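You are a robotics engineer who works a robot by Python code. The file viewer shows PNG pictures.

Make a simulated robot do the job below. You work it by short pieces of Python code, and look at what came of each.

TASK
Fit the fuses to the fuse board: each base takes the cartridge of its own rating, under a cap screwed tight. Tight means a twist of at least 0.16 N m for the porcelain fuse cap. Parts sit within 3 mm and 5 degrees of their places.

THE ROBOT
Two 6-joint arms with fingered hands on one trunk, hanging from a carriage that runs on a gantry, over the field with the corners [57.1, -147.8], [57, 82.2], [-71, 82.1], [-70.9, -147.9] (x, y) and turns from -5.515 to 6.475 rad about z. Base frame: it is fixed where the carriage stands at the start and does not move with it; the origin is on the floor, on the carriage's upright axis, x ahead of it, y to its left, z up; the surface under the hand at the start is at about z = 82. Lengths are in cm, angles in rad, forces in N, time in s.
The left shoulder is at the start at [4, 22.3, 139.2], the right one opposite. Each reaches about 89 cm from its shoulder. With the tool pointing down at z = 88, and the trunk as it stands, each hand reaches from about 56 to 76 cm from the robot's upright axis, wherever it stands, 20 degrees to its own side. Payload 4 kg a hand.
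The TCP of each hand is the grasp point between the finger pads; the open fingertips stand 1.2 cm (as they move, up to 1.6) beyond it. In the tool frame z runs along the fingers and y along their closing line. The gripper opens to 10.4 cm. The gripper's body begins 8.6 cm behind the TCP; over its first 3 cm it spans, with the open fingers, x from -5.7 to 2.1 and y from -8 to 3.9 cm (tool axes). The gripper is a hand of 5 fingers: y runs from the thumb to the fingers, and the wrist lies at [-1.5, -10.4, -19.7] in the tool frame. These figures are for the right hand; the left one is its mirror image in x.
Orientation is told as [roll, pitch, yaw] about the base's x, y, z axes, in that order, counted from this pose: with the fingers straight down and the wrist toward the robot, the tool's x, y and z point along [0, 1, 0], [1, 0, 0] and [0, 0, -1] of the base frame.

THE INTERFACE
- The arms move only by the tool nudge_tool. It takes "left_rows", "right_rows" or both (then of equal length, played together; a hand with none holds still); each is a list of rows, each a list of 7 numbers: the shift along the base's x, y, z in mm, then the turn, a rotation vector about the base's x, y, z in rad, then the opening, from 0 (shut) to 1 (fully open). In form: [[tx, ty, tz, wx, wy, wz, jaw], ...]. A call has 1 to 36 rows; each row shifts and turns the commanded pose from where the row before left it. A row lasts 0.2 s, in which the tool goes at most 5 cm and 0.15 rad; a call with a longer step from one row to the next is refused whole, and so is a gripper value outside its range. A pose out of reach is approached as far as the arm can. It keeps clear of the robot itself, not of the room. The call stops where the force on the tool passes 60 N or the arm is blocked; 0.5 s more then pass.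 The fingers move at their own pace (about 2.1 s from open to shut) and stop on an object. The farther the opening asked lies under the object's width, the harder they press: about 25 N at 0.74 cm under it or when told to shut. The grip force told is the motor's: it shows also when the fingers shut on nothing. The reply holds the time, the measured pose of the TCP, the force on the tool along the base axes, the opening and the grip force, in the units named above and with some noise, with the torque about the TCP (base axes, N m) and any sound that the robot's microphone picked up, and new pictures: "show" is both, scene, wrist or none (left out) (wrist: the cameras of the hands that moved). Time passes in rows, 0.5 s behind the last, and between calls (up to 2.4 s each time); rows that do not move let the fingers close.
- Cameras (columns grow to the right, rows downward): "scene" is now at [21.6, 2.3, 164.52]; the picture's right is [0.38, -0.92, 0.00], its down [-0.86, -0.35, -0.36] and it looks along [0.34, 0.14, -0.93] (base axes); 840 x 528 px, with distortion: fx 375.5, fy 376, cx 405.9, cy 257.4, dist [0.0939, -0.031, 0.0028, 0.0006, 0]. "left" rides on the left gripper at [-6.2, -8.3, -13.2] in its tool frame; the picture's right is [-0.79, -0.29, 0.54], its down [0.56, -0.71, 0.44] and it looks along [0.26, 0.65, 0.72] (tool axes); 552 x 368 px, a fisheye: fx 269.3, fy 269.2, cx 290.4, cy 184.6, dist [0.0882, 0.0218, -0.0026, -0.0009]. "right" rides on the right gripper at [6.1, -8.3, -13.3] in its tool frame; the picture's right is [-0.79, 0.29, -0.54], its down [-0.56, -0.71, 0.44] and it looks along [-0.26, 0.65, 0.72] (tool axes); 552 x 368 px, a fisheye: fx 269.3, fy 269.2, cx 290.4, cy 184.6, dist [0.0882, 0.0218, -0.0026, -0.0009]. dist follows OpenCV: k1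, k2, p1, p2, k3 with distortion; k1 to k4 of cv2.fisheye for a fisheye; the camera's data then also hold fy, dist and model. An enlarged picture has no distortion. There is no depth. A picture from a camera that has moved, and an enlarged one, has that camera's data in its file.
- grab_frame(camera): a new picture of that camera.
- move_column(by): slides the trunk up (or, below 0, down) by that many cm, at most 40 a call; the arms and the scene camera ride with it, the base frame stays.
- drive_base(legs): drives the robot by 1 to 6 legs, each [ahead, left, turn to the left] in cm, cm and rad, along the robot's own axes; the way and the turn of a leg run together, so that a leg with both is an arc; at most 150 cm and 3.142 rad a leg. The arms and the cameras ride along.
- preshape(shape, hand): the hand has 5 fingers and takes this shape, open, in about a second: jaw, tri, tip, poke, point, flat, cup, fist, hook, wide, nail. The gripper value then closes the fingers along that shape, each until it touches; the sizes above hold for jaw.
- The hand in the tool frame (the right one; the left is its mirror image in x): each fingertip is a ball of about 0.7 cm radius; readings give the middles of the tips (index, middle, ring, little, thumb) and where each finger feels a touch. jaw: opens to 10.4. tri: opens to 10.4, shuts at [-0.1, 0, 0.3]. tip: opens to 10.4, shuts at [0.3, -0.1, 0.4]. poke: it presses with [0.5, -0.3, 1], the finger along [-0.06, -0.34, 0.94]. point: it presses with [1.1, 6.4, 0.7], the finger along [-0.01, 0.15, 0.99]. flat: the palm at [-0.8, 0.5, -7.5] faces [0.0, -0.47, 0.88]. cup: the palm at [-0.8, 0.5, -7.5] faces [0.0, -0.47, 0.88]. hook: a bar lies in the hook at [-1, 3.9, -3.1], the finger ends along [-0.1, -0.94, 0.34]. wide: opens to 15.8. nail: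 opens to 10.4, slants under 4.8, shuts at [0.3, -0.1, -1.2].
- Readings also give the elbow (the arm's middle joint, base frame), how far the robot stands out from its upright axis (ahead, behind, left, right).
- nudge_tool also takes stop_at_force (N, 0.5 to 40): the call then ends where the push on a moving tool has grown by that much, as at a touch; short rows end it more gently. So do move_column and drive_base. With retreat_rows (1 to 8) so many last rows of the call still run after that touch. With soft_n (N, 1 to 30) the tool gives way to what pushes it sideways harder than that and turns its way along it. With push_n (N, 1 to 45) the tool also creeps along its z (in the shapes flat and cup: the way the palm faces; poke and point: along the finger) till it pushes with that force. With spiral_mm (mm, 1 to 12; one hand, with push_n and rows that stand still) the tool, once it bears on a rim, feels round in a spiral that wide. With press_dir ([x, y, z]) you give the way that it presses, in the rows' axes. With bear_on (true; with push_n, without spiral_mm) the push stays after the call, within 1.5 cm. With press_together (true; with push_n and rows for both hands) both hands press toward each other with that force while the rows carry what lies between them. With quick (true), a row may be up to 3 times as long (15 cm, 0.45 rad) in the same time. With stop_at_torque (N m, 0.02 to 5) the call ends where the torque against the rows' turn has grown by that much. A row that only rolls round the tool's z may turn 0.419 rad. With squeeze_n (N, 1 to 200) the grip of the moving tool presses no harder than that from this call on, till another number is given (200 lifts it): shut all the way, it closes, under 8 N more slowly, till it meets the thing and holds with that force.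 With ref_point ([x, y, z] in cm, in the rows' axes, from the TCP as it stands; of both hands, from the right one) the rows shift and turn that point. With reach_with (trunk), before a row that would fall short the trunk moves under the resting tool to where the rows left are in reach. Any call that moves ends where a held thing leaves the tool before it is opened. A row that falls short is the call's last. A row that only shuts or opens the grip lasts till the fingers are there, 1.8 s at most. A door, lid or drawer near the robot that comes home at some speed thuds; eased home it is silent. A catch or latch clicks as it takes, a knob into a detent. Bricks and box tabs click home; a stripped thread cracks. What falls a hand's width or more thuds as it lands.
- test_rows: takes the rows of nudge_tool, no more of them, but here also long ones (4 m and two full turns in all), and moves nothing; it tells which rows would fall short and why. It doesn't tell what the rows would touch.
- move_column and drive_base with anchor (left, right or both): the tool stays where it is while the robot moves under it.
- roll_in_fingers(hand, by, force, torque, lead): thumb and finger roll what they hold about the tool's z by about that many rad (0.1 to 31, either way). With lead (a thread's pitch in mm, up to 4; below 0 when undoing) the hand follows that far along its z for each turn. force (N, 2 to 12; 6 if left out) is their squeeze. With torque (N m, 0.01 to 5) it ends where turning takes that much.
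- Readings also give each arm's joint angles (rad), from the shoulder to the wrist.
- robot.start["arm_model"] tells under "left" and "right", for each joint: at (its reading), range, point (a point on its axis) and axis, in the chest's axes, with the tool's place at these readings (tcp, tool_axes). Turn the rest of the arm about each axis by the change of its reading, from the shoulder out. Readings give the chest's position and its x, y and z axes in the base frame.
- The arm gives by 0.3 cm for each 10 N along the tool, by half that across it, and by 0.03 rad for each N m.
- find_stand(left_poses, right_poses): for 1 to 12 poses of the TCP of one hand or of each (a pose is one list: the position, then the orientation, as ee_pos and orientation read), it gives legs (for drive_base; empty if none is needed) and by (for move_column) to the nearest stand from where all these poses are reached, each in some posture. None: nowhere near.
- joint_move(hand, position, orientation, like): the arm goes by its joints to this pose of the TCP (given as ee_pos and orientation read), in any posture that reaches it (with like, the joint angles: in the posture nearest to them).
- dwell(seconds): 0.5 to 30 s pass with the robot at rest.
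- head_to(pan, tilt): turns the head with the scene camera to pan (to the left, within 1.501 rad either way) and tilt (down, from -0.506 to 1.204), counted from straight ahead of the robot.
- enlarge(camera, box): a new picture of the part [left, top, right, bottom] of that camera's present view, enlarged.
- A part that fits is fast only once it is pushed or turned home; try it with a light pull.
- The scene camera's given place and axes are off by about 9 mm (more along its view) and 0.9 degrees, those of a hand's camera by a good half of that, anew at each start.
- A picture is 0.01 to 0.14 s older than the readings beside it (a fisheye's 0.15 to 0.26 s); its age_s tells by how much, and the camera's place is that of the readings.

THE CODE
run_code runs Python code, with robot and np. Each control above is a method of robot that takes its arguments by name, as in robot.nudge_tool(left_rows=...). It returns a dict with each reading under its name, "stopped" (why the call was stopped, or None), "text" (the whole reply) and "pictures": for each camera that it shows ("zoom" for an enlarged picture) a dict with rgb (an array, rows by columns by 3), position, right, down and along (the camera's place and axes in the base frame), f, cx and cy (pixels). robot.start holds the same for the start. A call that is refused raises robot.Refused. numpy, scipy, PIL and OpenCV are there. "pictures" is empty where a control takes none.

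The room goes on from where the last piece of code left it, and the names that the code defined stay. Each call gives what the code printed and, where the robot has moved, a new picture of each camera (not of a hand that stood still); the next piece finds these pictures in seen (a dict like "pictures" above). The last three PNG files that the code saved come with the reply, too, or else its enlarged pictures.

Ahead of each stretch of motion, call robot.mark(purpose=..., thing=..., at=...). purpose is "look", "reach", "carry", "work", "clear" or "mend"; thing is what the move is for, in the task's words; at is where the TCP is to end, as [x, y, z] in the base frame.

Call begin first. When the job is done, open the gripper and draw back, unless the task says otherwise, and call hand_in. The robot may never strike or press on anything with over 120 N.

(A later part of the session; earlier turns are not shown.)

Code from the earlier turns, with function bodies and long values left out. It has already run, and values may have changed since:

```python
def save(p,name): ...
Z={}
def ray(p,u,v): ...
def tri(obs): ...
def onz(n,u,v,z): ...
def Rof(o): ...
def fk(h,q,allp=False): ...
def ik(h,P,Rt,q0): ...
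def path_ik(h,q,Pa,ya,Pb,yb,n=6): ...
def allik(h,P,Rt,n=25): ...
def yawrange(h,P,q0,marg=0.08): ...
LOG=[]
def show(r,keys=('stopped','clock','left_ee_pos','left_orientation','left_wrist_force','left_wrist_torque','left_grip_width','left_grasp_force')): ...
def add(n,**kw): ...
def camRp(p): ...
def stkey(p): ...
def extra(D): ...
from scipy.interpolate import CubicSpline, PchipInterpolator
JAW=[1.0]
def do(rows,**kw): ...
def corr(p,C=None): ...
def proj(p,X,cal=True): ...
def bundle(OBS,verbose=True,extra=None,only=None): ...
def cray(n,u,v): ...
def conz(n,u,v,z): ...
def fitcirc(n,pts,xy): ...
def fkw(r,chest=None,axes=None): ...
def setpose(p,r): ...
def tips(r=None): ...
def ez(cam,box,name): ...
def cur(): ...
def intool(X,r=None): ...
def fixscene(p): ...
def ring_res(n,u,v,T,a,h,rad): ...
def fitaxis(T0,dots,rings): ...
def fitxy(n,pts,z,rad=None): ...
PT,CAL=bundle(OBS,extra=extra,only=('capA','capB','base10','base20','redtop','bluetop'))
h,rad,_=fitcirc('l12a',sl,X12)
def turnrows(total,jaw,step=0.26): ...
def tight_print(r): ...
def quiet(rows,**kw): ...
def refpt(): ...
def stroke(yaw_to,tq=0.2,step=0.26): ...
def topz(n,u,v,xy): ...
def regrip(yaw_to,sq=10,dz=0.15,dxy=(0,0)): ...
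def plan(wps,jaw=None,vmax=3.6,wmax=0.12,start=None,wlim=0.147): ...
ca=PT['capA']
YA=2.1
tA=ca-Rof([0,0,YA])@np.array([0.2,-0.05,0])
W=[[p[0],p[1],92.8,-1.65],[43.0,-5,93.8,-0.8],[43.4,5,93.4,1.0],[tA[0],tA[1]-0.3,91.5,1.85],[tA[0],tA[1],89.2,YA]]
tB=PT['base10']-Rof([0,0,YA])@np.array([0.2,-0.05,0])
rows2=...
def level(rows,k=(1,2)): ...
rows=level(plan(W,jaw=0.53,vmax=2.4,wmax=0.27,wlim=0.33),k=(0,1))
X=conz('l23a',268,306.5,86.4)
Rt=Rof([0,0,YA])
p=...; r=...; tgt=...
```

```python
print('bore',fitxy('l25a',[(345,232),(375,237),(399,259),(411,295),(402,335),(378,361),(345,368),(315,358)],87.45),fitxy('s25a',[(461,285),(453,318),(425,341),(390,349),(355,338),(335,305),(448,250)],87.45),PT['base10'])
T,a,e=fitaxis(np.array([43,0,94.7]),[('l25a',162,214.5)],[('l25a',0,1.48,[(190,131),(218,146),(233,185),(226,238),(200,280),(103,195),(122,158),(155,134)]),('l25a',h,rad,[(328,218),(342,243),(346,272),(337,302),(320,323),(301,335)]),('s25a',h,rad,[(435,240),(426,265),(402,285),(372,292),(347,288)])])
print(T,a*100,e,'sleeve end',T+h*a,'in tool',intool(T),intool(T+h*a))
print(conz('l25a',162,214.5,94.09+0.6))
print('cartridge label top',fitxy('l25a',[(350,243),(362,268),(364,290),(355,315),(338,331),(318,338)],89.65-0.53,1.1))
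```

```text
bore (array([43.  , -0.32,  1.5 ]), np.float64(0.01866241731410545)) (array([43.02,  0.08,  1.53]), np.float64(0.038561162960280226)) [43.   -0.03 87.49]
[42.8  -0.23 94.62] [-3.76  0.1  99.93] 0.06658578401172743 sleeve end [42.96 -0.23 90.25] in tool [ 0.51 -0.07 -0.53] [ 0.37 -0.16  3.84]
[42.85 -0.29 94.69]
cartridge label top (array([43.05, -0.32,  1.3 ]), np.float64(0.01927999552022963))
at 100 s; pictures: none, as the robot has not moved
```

```python
for zz in (90.1,90.3,90.5):
    print(zz,fitxy('l25a',[(328,218),(342,243),(346,272),(337,302),(320,323),(301,335)],zz,1.3)[0][:2],fitxy('s25a',[(435,240),(426,265),(402,285),(372,292),(347,288)],zz,1.3)[0][:2],conz('l25a',162,214.5,zz+4.38))
print('first cap for comparison',fitxy('l14a',[(331,208),(345,235),(348,262),(340,292),(322,313),(303,323)],90.46,1.3)[0][:2],fitxy('s14a',[(433,260),(422,280),(400,296),(372,302),(347,298)],90.46,1.3)[0][:2])
print('screws scene',conz('s25a',367.5,444,PT['scr10n'][2])-PT['scr10n'],conz('s25a',206.5,467.5,PT['scrNL'][2])-PT['scrNL'])
print('screw hand',conz('l25a',513.5,328,PT['scr20f'][2]),PT['scr20f']+PT['base10']-PT['base20'])
```

```text
90.1 [42.89 -0.25] [42.97 -0.13] [42.69 -0.24 94.48]
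90.3 [42.98 -0.28] [42.89 -0.22] [42.84 -0.29 94.68]
90.5 [43.07 -0.32] [42.81 -0.31] [42.99 -0.34 94.88]
first cap for comparison [42.99 -7.65] [42.97 -7.52]
screws scene [-0.04  0.08  0.  ] [-0.03  0.06  0.  ]
screw hand [45.9  -0.3  84.71] [45.99  0.02 84.71]
at 100 s; pictures: none, as the robot has not moved
```

```python
rows=[[0.4,0.6,-3,0,0,0,0],[0,0,-3,0,0,0,0]]+[[0,0,-4,0,0,0,0]]*4+[[0,0,-3,0,0,0,0],[0,0,-2,0,0,0,0]]+[[0,0,-1.5,0,0,0,0]]*8
r=quiet(rows,stop_at_force=3)
print(cur(),r['left_fingertips'])
ez('left',[240,190,380,330],'l26a'); ez('scene',[290,190,340,245],'s26a'); fixscene(Z['s26a'])
```

```text
{'stopped': "stopped in row 13 (left hand): the force on the tool changed by as much as was asked; the commanded pose now lies on the row's line, as far along as the tool got", 'clock': 102.6, 'left_ee_pos': [43.44, 0.28, 91.17], 'left_orientation': [0.0, 0.001, 2.097], 'left_wrist_force': [3.3, 3.0, -3.6], 'left_wrist_torque': [0.01, -0.01, -0.03], 'left_grip_width': 2.47, 'left_grasp_force': 11.9}
  >> ["stopped in row 13 (left hand): the force on the tool changed by as much as was asked; the commanded pose now lies on the row's line, as far along as the tool got"]
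(array([43.42,  0.23, 91.05]), array([-0. ,  0. ,  2.1])) [[-0.75, 1.7, 0.37], [0.99, 1.96, 0.36], [2.69, -0.39, -6.62], [4.27, -0.62, -7.0], [-0.03, -2.25, 0.34]]
l26a 3.55 times; 
s26a 9.62 times;
at 103 s; pictures: scene, left, 139_zoom.png, 140_zoom.png
```

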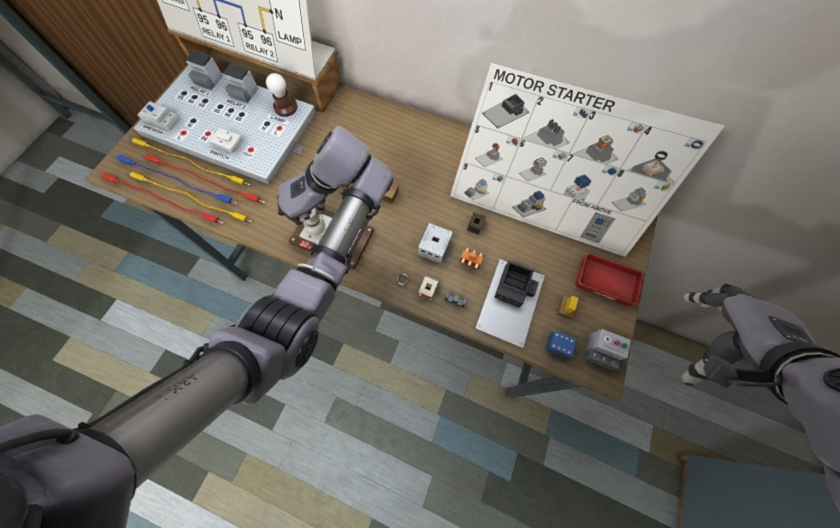

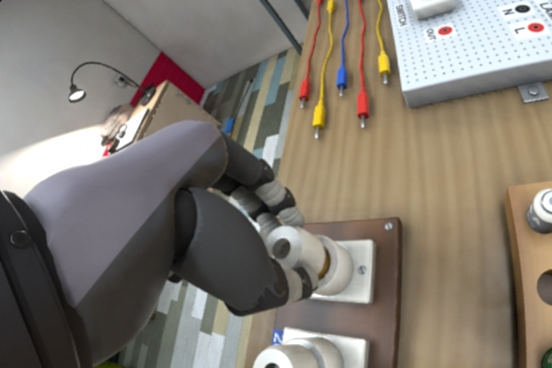

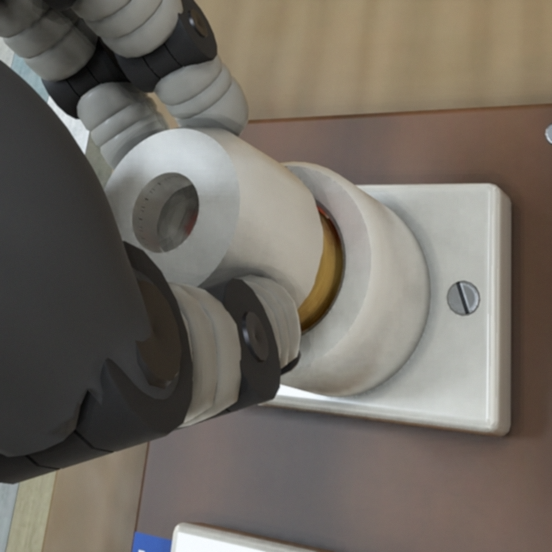

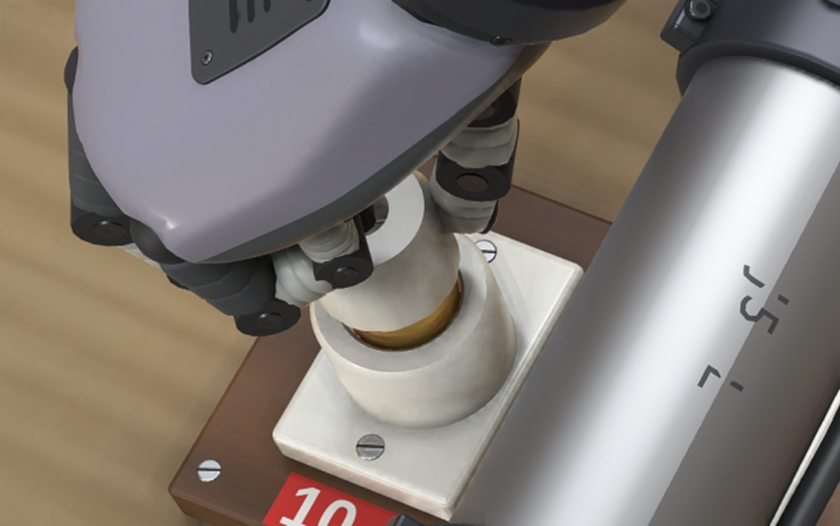

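```python
p,o=cur(); X=conz('l26a',166,213,p[2]+0.56); print(X,intool(X))
OFF=np.array([0.33,-0.12,0])
t=robot.test_rows(left_rows=turnrows(-1.8-o[2],0.0))['text']; print(t)
if t.startswith('every row'):
    robot.mark(purpose='work',thing='second porcelain fuse cap',at=[42.8,-0.1,89.8])
    r=stroke(-1.8); print(cur(),r['left_fingertips'])
    ez('left',[240,190,380,330],'l27a')
```

```text
[43.12 -0.11 91.61] [ 0.43 -0.15 -0.56]
every row is in reach
left fingertips at the last pose, as now bent (base frame): [[42.2, -1.3, 90.8], [43.8, -2.0, 90.8], [46.0, -0.1, 97.8], [47.6, -0.1, 98.2], [43.8, 2.4, 90.9]]
{'stopped': None, 'clock': 106.2, 'left_ee_pos': [42.55, -0.18, 90.82], 'left_orientation': [0.004, 0.001, -1.798], 'left_wrist_force': [-2.3, 1.4, 0.0], 'left_wrist_torque': [0.02, -0.01, 0.01], 'left_grip_width': 2.57, 'left_grasp_force': 11.5}
(array([42.56, -0.16, 90.74]), array([ 0. , -0. , -1.8])) [[-0.81, 1.69, 0.29], [1.03, 1.89, 0.27], [2.69, -0.39, -6.62], [4.27, -0.62, -7.0], [-0.03, -2.25, 0.34]]
l27a 3.55 times;
at 106 s; pictures: scene, left, 144_zoom.png
```

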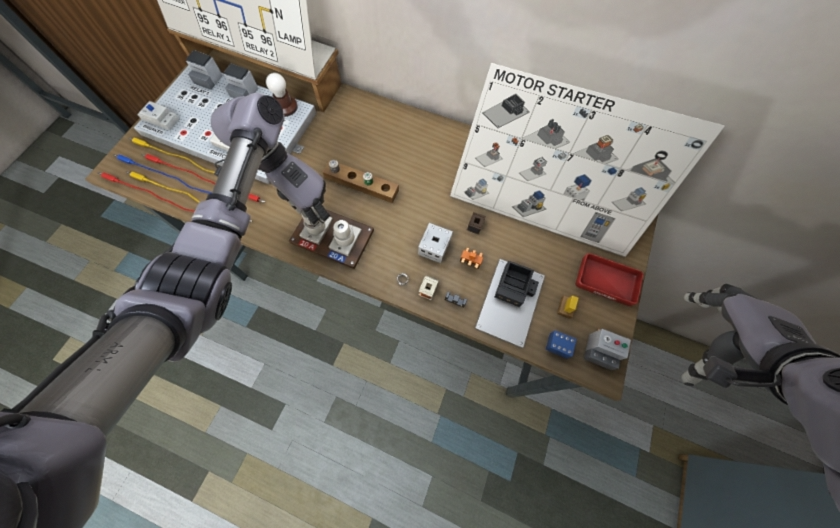

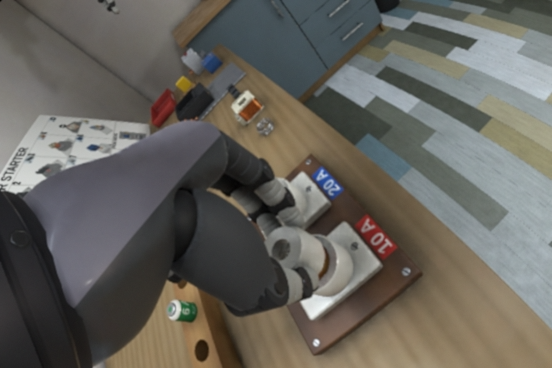

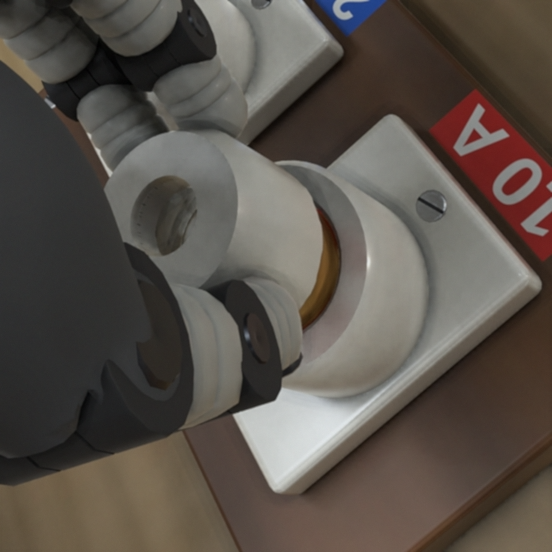

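```python
p,o=cur(); X=conz('l27a',164,214.5,p[2]+0.56); print(X,intool(X))
d=Rof(o)@np.array([0.14,-0.07,0]); OFF=np.array([0.21,-0.06,0])
r=regrip(2.1,dz=0.0,dxy=(float(d[0]),float(d[1]))); print(cur())
if not r['stopped']:
    r=stroke(-1.8); print(cur())
    ez('left',[240,190,380,330],'l28a')
if not r['stopped'] and np.linalg.norm(r['left_wrist_force'])<8:
    r=regrip(2.1,dz=0.12); print(cur())
    if not r['stopped']:
        r=stroke(-1.8); print(cur())
        ez('left',[240,190,380,330],'l29a')
```

```text
[43.05 -0.12 91.3 ] [ 0.48 -0.15 -0.56]
{'stopped': None, 'clock': 111.9, 'left_ee_pos': [43.32, 0.03, 90.91], 'left_orientation': [0.003, 0.001, 2.101], 'left_wrist_force': [0.6, 0.0, 0.5], 'left_wrist_torque': [0.01, 0.01, -0.02], 'left_grip_width': 3.11, 'left_grasp_force': 7.2}
(array([43.31,  0.  , 90.8 ]), array([0. , 0. , 2.1]))
{'stopped': None, 'clock': 115.7, 'left_ee_pos': [42.81, -0.0, 90.58], 'left_orientation': [0.005, 0.004, -1.796], 'left_wrist_force': [-1.0, 2.0, 0.2], 'left_wrist_torque': [-0.02, 0.01, 0.02], 'left_grip_width': 2.89, 'left_grasp_force': 9.9}
(array([42.8 ,  0.05, 90.55]), array([ 0. ,  0. , -1.8]))
l28a 3.55 times; 
{'stopped': None, 'clock': 121.0, 'left_ee_pos': [43.26, 0.08, 90.66], 'left_orientation': [0.004, 0.002, 2.097], 'left_wrist_force': [-1.1, 2.0, 1.1], 'left_wrist_torque': [0.01, 0.03, -0.01], 'left_grip_width': 2.79, 'left_grasp_force': 5.8}
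(array([43.27,  0.11, 90.73]), array([0. , 0. , 2.1]))
{'stopped': None, 'clock': 124.6, 'left_ee_pos': [42.55, 0.06, 90.54], 'left_orientation': [0.007, 0.0, -1.803], 'left_wrist_force': [-4.4, 3.2, 0.5], 'left_wrist_torque': [-0.05, 0.01, 0.01], 'left_grip_width': 2.79, 'left_grasp_force': 10.0}
(array([42.75,  0.04, 90.48]), array([ 0.01,  0.  , -1.8 ]))
l29a 3.55 times;
at 125 s; pictures: scene, left, 148_zoom.png, 151_zoom.png
```

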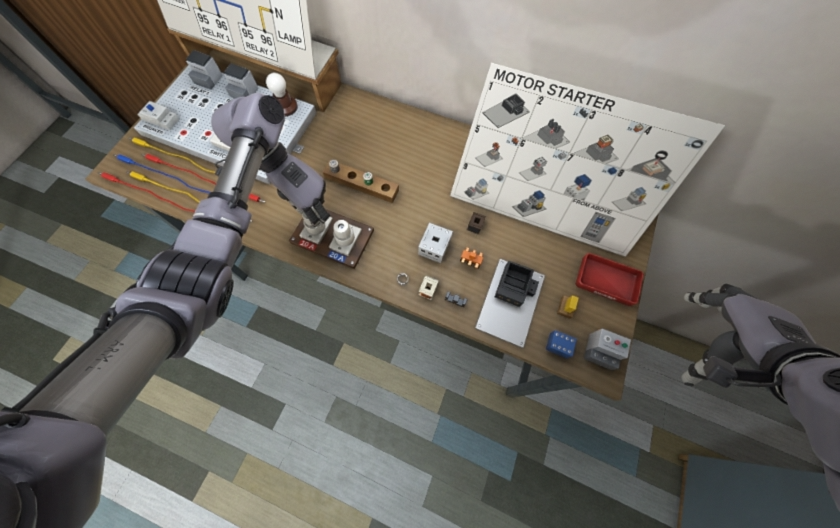

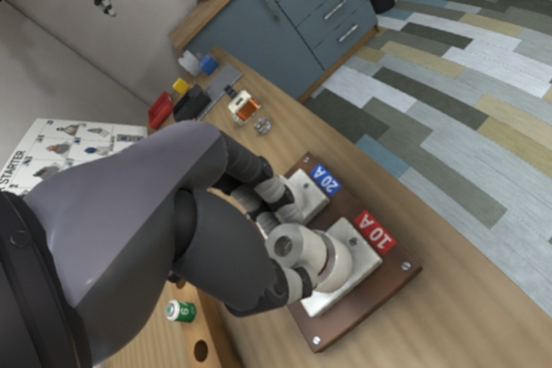

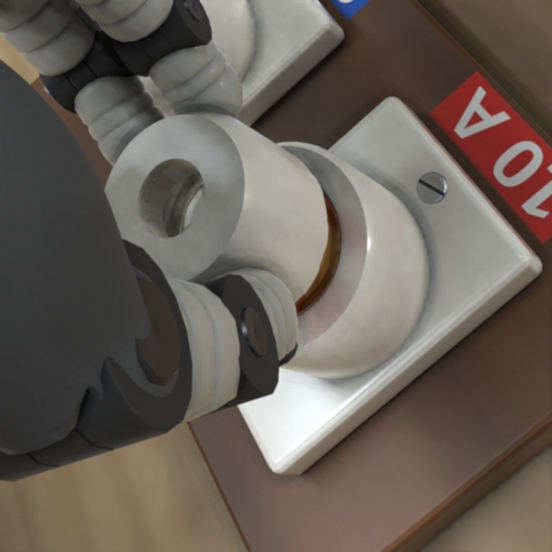

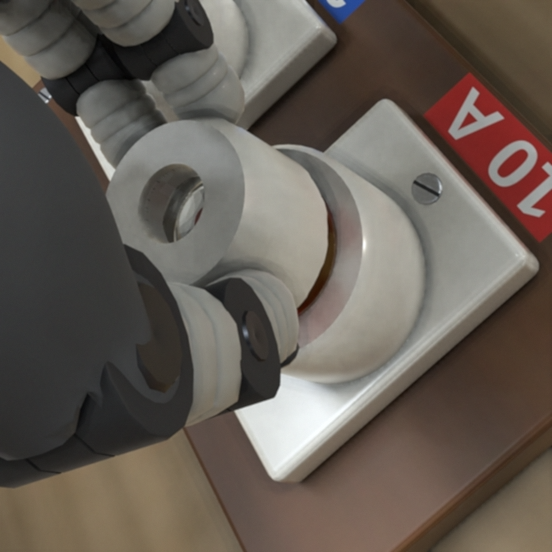

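```python
print(topz('l29a',172,203.5,PT['base10']))
r=regrip(2.1,dz=-0.3,dxy=(-0.05,0.04)); print(cur())
if not r['stopped']:
    r=stroke(-1.8); print(cur())
    ez('left',[240,190,380,330],'l30a')
if not r['stopped'] and np.linalg.norm(r['left_wrist_force'])<9:
    r=regrip(2.1,dz=0.0); print(cur())
    if not r['stopped']:
        r=stroke(-1.8); print(cur())
        ez('left',[240,190,380,330],'l31a')
print([l for l in LOG[-1]['text'].split('\n') if 'allow' in l])
```

```text
[43.04 -0.01 90.99]
{'stopped': None, 'clock': 130.7, 'left_ee_pos': [43.14, 0.12, 90.2], 'left_orientation': [0.005, 0.007, 2.099], 'left_wrist_force': [0.1, 0.4, 0.2], 'left_wrist_torque': [-0.01, 0.02, -0.01], 'left_grip_width': 2.89, 'left_grasp_force': 7.2}
(array([43.21,  0.1 , 90.21]), array([0.  , 0.01, 2.1 ]))
{'stopped': None, 'clock': 134.6, 'left_ee_pos': [42.83, 0.04, 90.02], 'left_orientation': [0.005, 0.006, -1.795], 'left_wrist_force': [-2.5, -0.4, 0.6], 'left_wrist_torque': [-0.04, 0.04, 0.05], 'left_grip_width': 2.78, 'left_grasp_force': 9.5}
(array([42.83, -0.03, 89.96]), array([ 0.01,  0.  , -1.8 ]))
l30a 3.55 times; 
{'stopped': None, 'clock': 139.9, 'left_ee_pos': [43.23, 0.15, 90.16], 'left_orientation': [0.002, 0.002, 2.093], 'left_wrist_force': [-0.1, 0.0, -0.4], 'left_wrist_torque': [0.0, 0.0, -0.04], 'left_grip_width': 2.72, 'left_grasp_force': 7.0}
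(array([43.23,  0.03, 89.9 ]), array([0.  , 0.  , 2.09]))
{'stopped': 'stopped in row 16 (left hand): the torque grew by the amount asked; the commanded pose is now the measured one', 'clock': 144.0, 'left_ee_pos': [42.97, -0.05, 89.64], 'left_orientation': [0.008, 0.004, -1.782], 'left_wrist_force': [-1.9, 0.4, 1.8], 'left_wrist_torque': [-0.04, 0.01, 0.23], 'left_grip_width': 2.49, 'left_grasp_force': 9.8}
  >> ['stopped in row 16 (left hand): the torque grew by the amount asked; the commanded pose is now the measured one']
(array([42.8 , -0.11, 89.69]), array([ 0.01,  0.  , -1.78]))
l31a 3.55 times; 
["left joints allow a turn about the tool's z of: [1.047, -4.887]"]
at 144 s; pictures: scene, left, 155_zoom.png, 158_zoom.png
```

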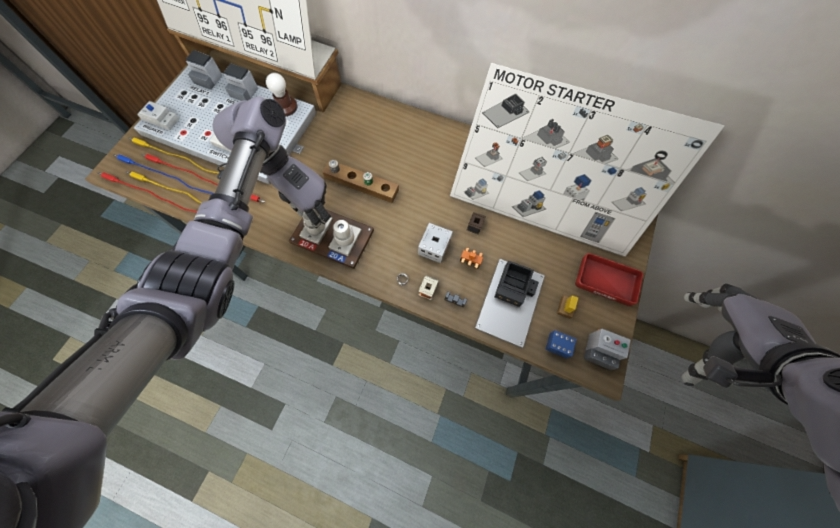

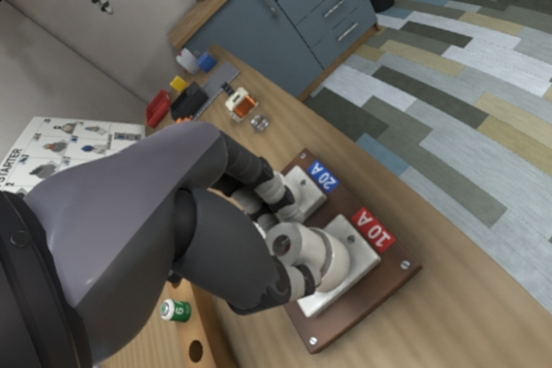

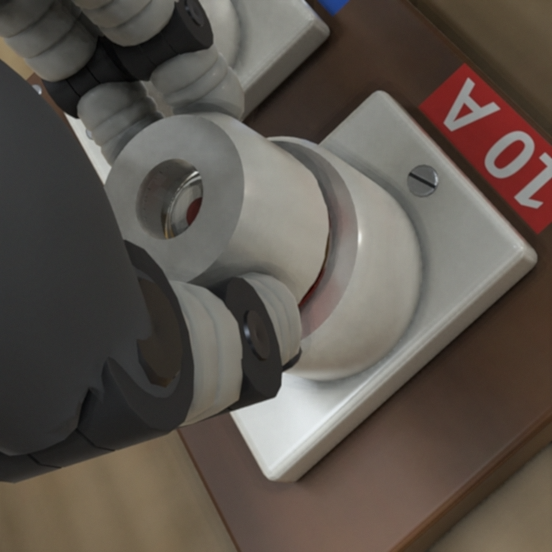

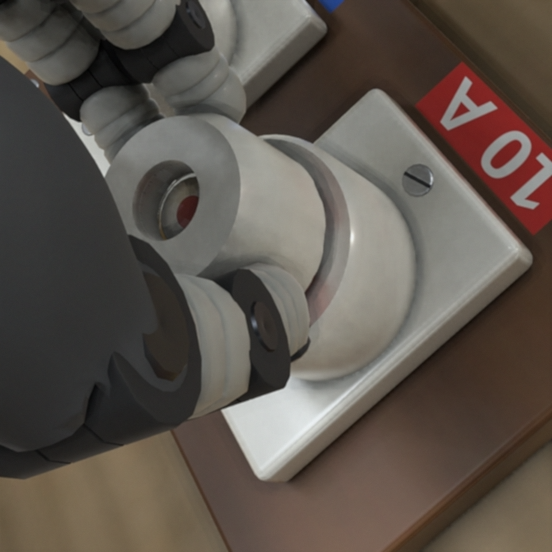

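```python
print(topz('l31a',166.5,199.5,PT['base10']))
r=quiet([[0,0,0,0,0,-0.025,0.0]]*5,ref_point=refpt(),squeeze_n=15,stop_at_torque=0.07); print(cur(),r['left_fingertips'])
```

```text
[42.99 -0.03 90.57]
{'stopped': None, 'clock': 146.0, 'left_ee_pos': [42.61, 0.02, 89.79], 'left_orientation': [0.0, 0.001, -1.9], 'left_wrist_force': [-3.7, 0.7, -0.1], 'left_wrist_torque': [-0.05, 0.01, 0.26], 'left_grip_width': 2.6, 'left_grasp_force': 15.2}
(array([42.67,  0.01, 89.61]), array([-0. ,  0. , -1.9])) [[-0.63, 1.88, 0.23], [1.06, 2.06, 0.35], [2.72, -0.4, -6.61], [4.35, -0.68, -7.11], [-0.04, -2.17, 0.22]]
at 146 s; pictures: scene, left
```

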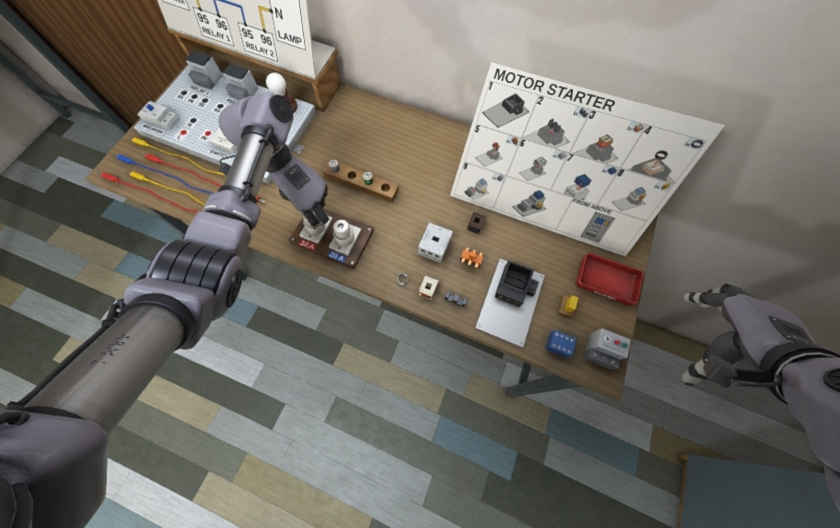

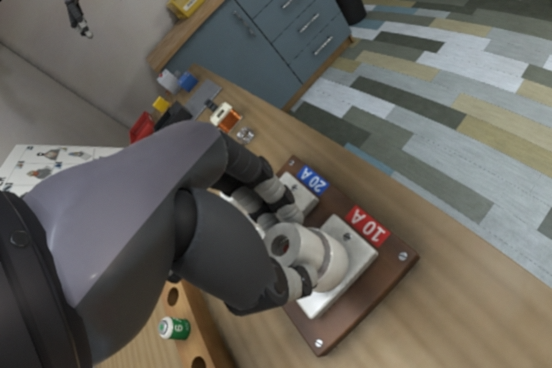

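```python
p,o=cur()
W=[[p[0],p[1],93.5,o[2]],[43.5,3,99.5,-1.65],[45,9,104,-1.2]]
t=robot.test_rows(left_rows=plan(W,jaw=0.8,vmax=2.8,wmax=0.12))['text']; print(t)
if t.startswith('every row'):
    robot.mark(purpose='clear',thing='second porcelain fuse cap',at=[45,9,104])
    r=quiet([[0,0,0,0,0,0,0.48]])
    rows=plan(W,jaw=1.0,vmax=2.8,wmax=0.12)
    for rw in rows[:4]: rw[6]=0.48
    r=quiet(rows)
    ez('scene',[285,195,380,275],'sF'); fixscene(Z['sF'])
    ez('scene',[70,60,680,400],'sG')
    uv=proj(Z['L1'],PT['base10'])
    g=robot.grab_frame(camera='left')['pictures']['left']; g['cam']='left'; setpose(g,LOG[-1]); uv=proj(g,[[43,-3.8,88]])[0]; print(uv)
    ez('left',[int(max(0,uv[0]-70)),int(max(0,uv[1]-70)),int(min(552,uv[0]+70)),int(min(368,uv[1]+70))],'lF')
```

```text
every row is in reach
left fingertips at the last pose, as now bent (base frame): [[45.2, 7.0, 103.9], [46.8, 7.5, 103.8], [47.5, 10.3, 110.8], [48.9, 11.1, 111.3], [44.4, 11.0, 103.9]]
{'stopped': None, 'clock': 148.4, 'left_ee_pos': [42.59, 0.02, 89.79], 'left_orientation': [0.003, 0.0, -1.892], 'left_wrist_force': [1.0, -0.4, 0.6], 'left_wrist_torque': [0.0, 0.0, -0.04], 'left_grip_width': 4.98, 'left_grasp_force': 0.0}
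{'stopped': None, 'clock': 149.5, 'left_ee_pos': [42.91, -0.03, 94.44], 'left_orientation': [0.015, 0.004, -1.909], 'left_wrist_force': [-0.2, 0.5, 0.3], 'left_wrist_torque': [-0.01, -0.02, 0.03], 'left_grip_width': 4.98, 'left_grasp_force': 0.1}
  >> ['left hand out of reach, approached as far as the arm can: row 4 (row 4: joint 5 at its end (1 is at the shoulder); short by 2.4 cm and 0.07 rad)']
sF 6.59 times; 
sG 1.44 times; 
[306.11 238.3 ]
lF 3.67 times;
at 150 s; pictures: scene, left, 165_zoom.png, 166_zoom.png, 168_zoom.png
```

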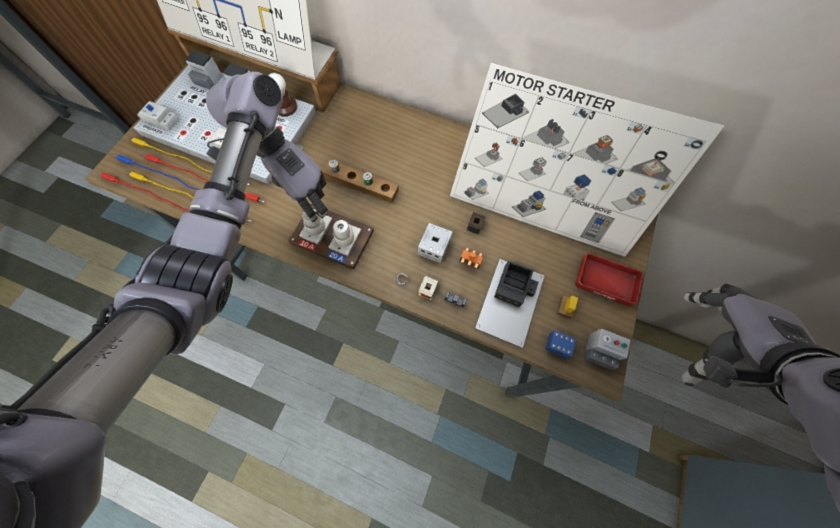

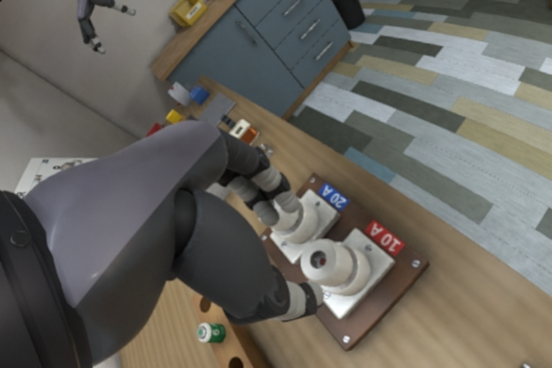

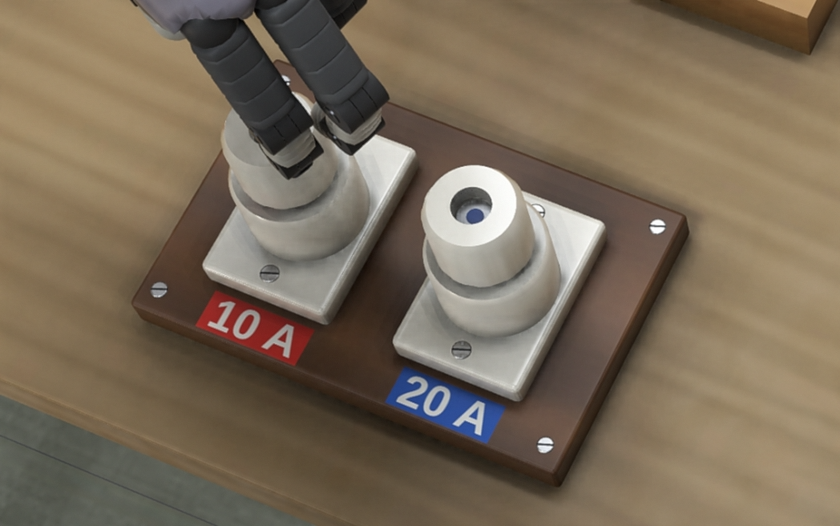

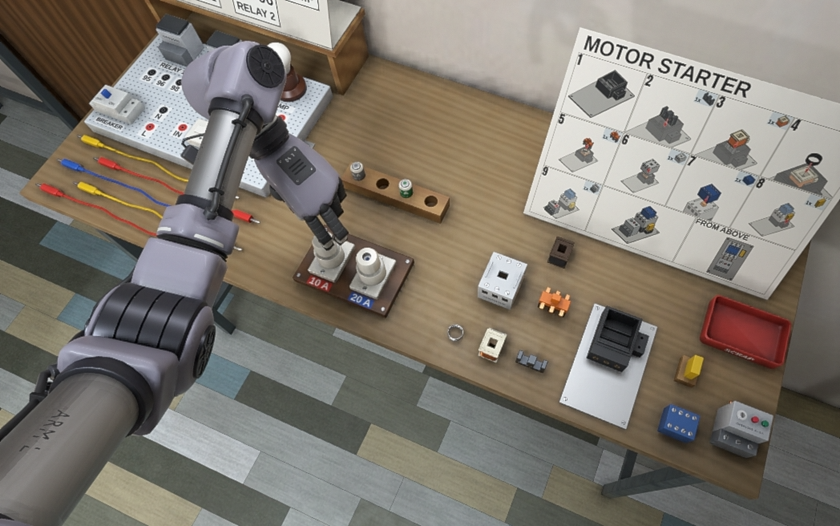

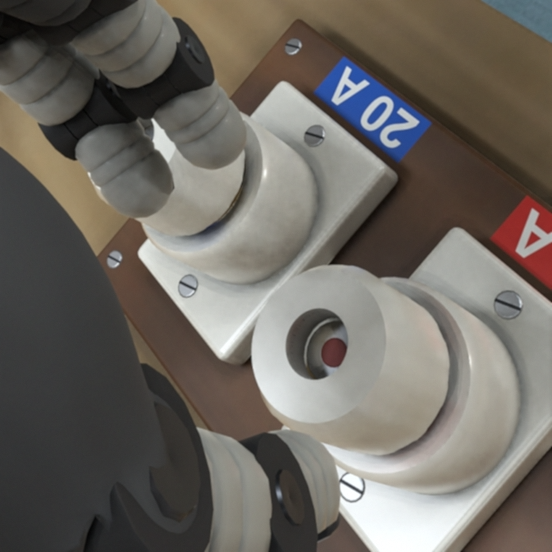

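```python
p,o=cur(); q=np.array(LOG[-1]['left_joint angles']); chs=np.array(LOG[-1]['chest position']); print(q)
W=[[43.6,0.8,94.6,-1.45],[46,5,98,-0.8],[49,10,103,-0.3]]
rows=plan(W,jaw=1.0,vmax=2.8,wmax=0.14)
P_=p.copy(); y=o[2]; ms=[]
for rw in rows:
    P_=P_+np.array(rw[:3])/10; y+=rw[5]; q,e,m=ik('left',P_-chs,Rof([0,0,y-0.009]),q); ms.append((round(e,2),round(m,2)))
print(ms); t=robot.test_rows(left_rows=rows)['text']; print(t)
if t.startswith('every row') and max(e for e,m in ms)<0.5:
    robot.mark(purpose='clear',thing='second porcelain fuse cap',at=[49,10,103])
    r=quiet(rows)
    ez('scene',[285,195,380,275],'sF'); fixscene(Z['sF'])
    g=robot.grab_frame(camera='left')['pictures']['left']; g['cam']='left'; setpose(g,LOG[-1]); uv=proj(g,[[43,-3.8,88]])[0]; print(uv)
    if 0<uv[0]<552 and 0<uv[1]<368: ez('left',[int(max(0,uv[0]-70)),int(max(0,uv[1]-70)),int(min(552,uv[0]+70)),int(min(368,uv[1]+70))],'lF')
```

```text
[ 0.62  0.39  0.    1.1   0.94 -2.01 -1.9 ]
[(np.float64(0.0), np.float64(0.01)), (np.float64(0.0), np.float64(0.05)), (np.float64(0.0), np.float64(0.1)), (np.float64(0.0), np.float64(0.16)), (np.float64(0.0), np.float64(0.22)), (np.float64(0.0), np.float64(0.29)), (np.float64(0.0), np.float64(0.37)), (np.float64(0.0), np.float64(0.44)), (np.float64(0.0), np.float64(0.51)), (np.float64(0.0), np.float64(0.57)), (np.float64(0.0), np.float64(0.62)), (np.float64(0.0), np.float64(0.66)), (np.float64(0.0), np.float64(0.68)), (np.float64(0.0), np.float64(0.69)), (np.float64(0.0), np.float64(0.7)), (np.float64(0.0), np.float64(0.7))]
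every row is in reach
left fingertips at the last pose, as now bent (base frame): [[51.7, 8.5, 102.7], [52.3, 10.2, 102.7], [49.1, 12.8, 108.7], [49.3, 14.4, 109.4], [45.8, 11.2, 102.8]]
{'stopped': None, 'clock': 153.2, 'left_ee_pos': [48.97, 10.21, 103.16], 'left_orientation': [0.009, 0.006, -0.3], 'left_wrist_force': [-1.3, -0.6, 0.4], 'left_wrist_torque': [-0.02, -0.04, -0.01], 'left_grip_width': 9.67, 'left_grasp_force': 0.0}
sF 6.59 times; 
[497.64 215.66]
lF 2.68 times;
at 154 s; pictures: scene, left, 172_zoom.png, 174_zoom.png
```

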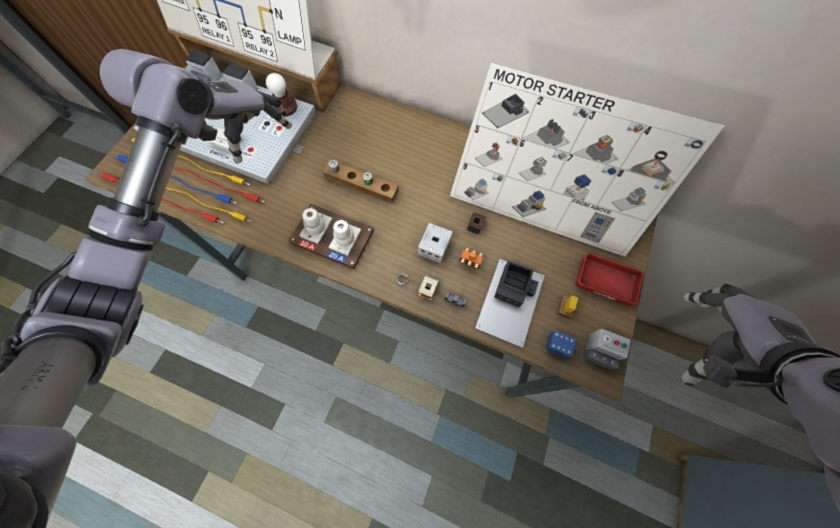

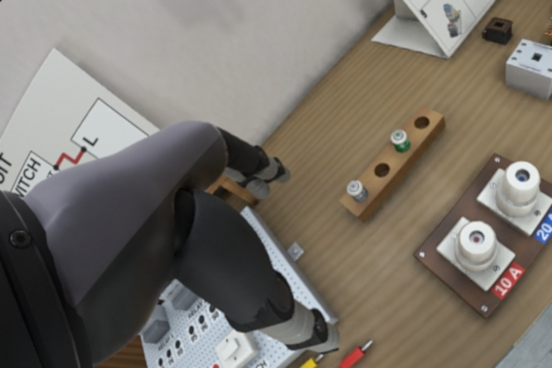

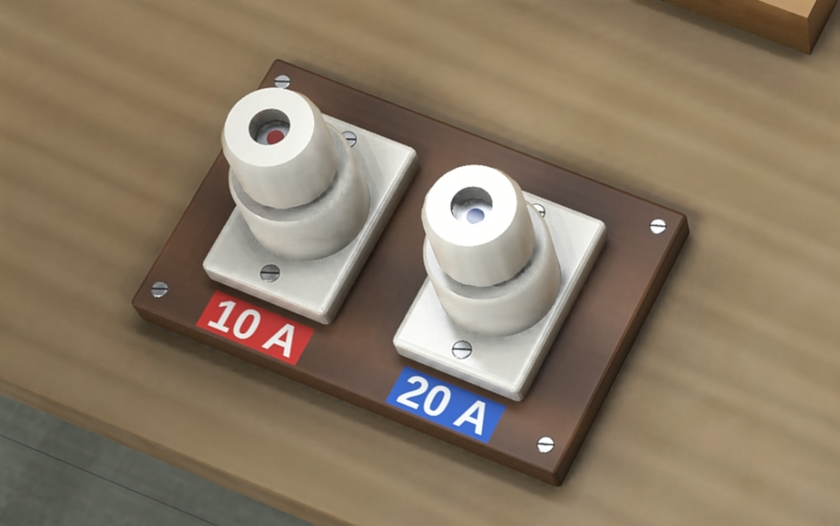

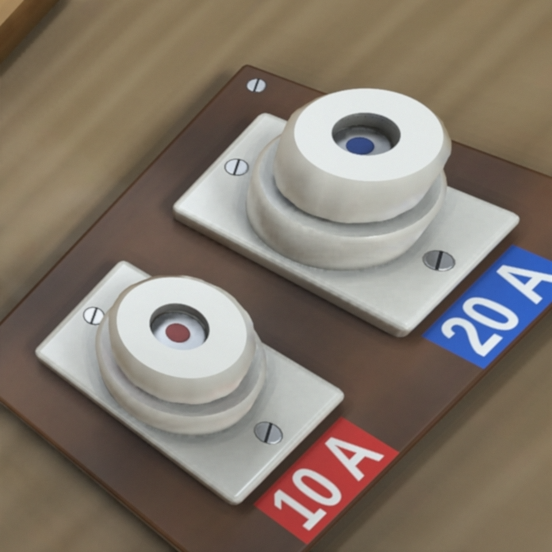

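Request:
hand_in()

```text
Handed in.
```

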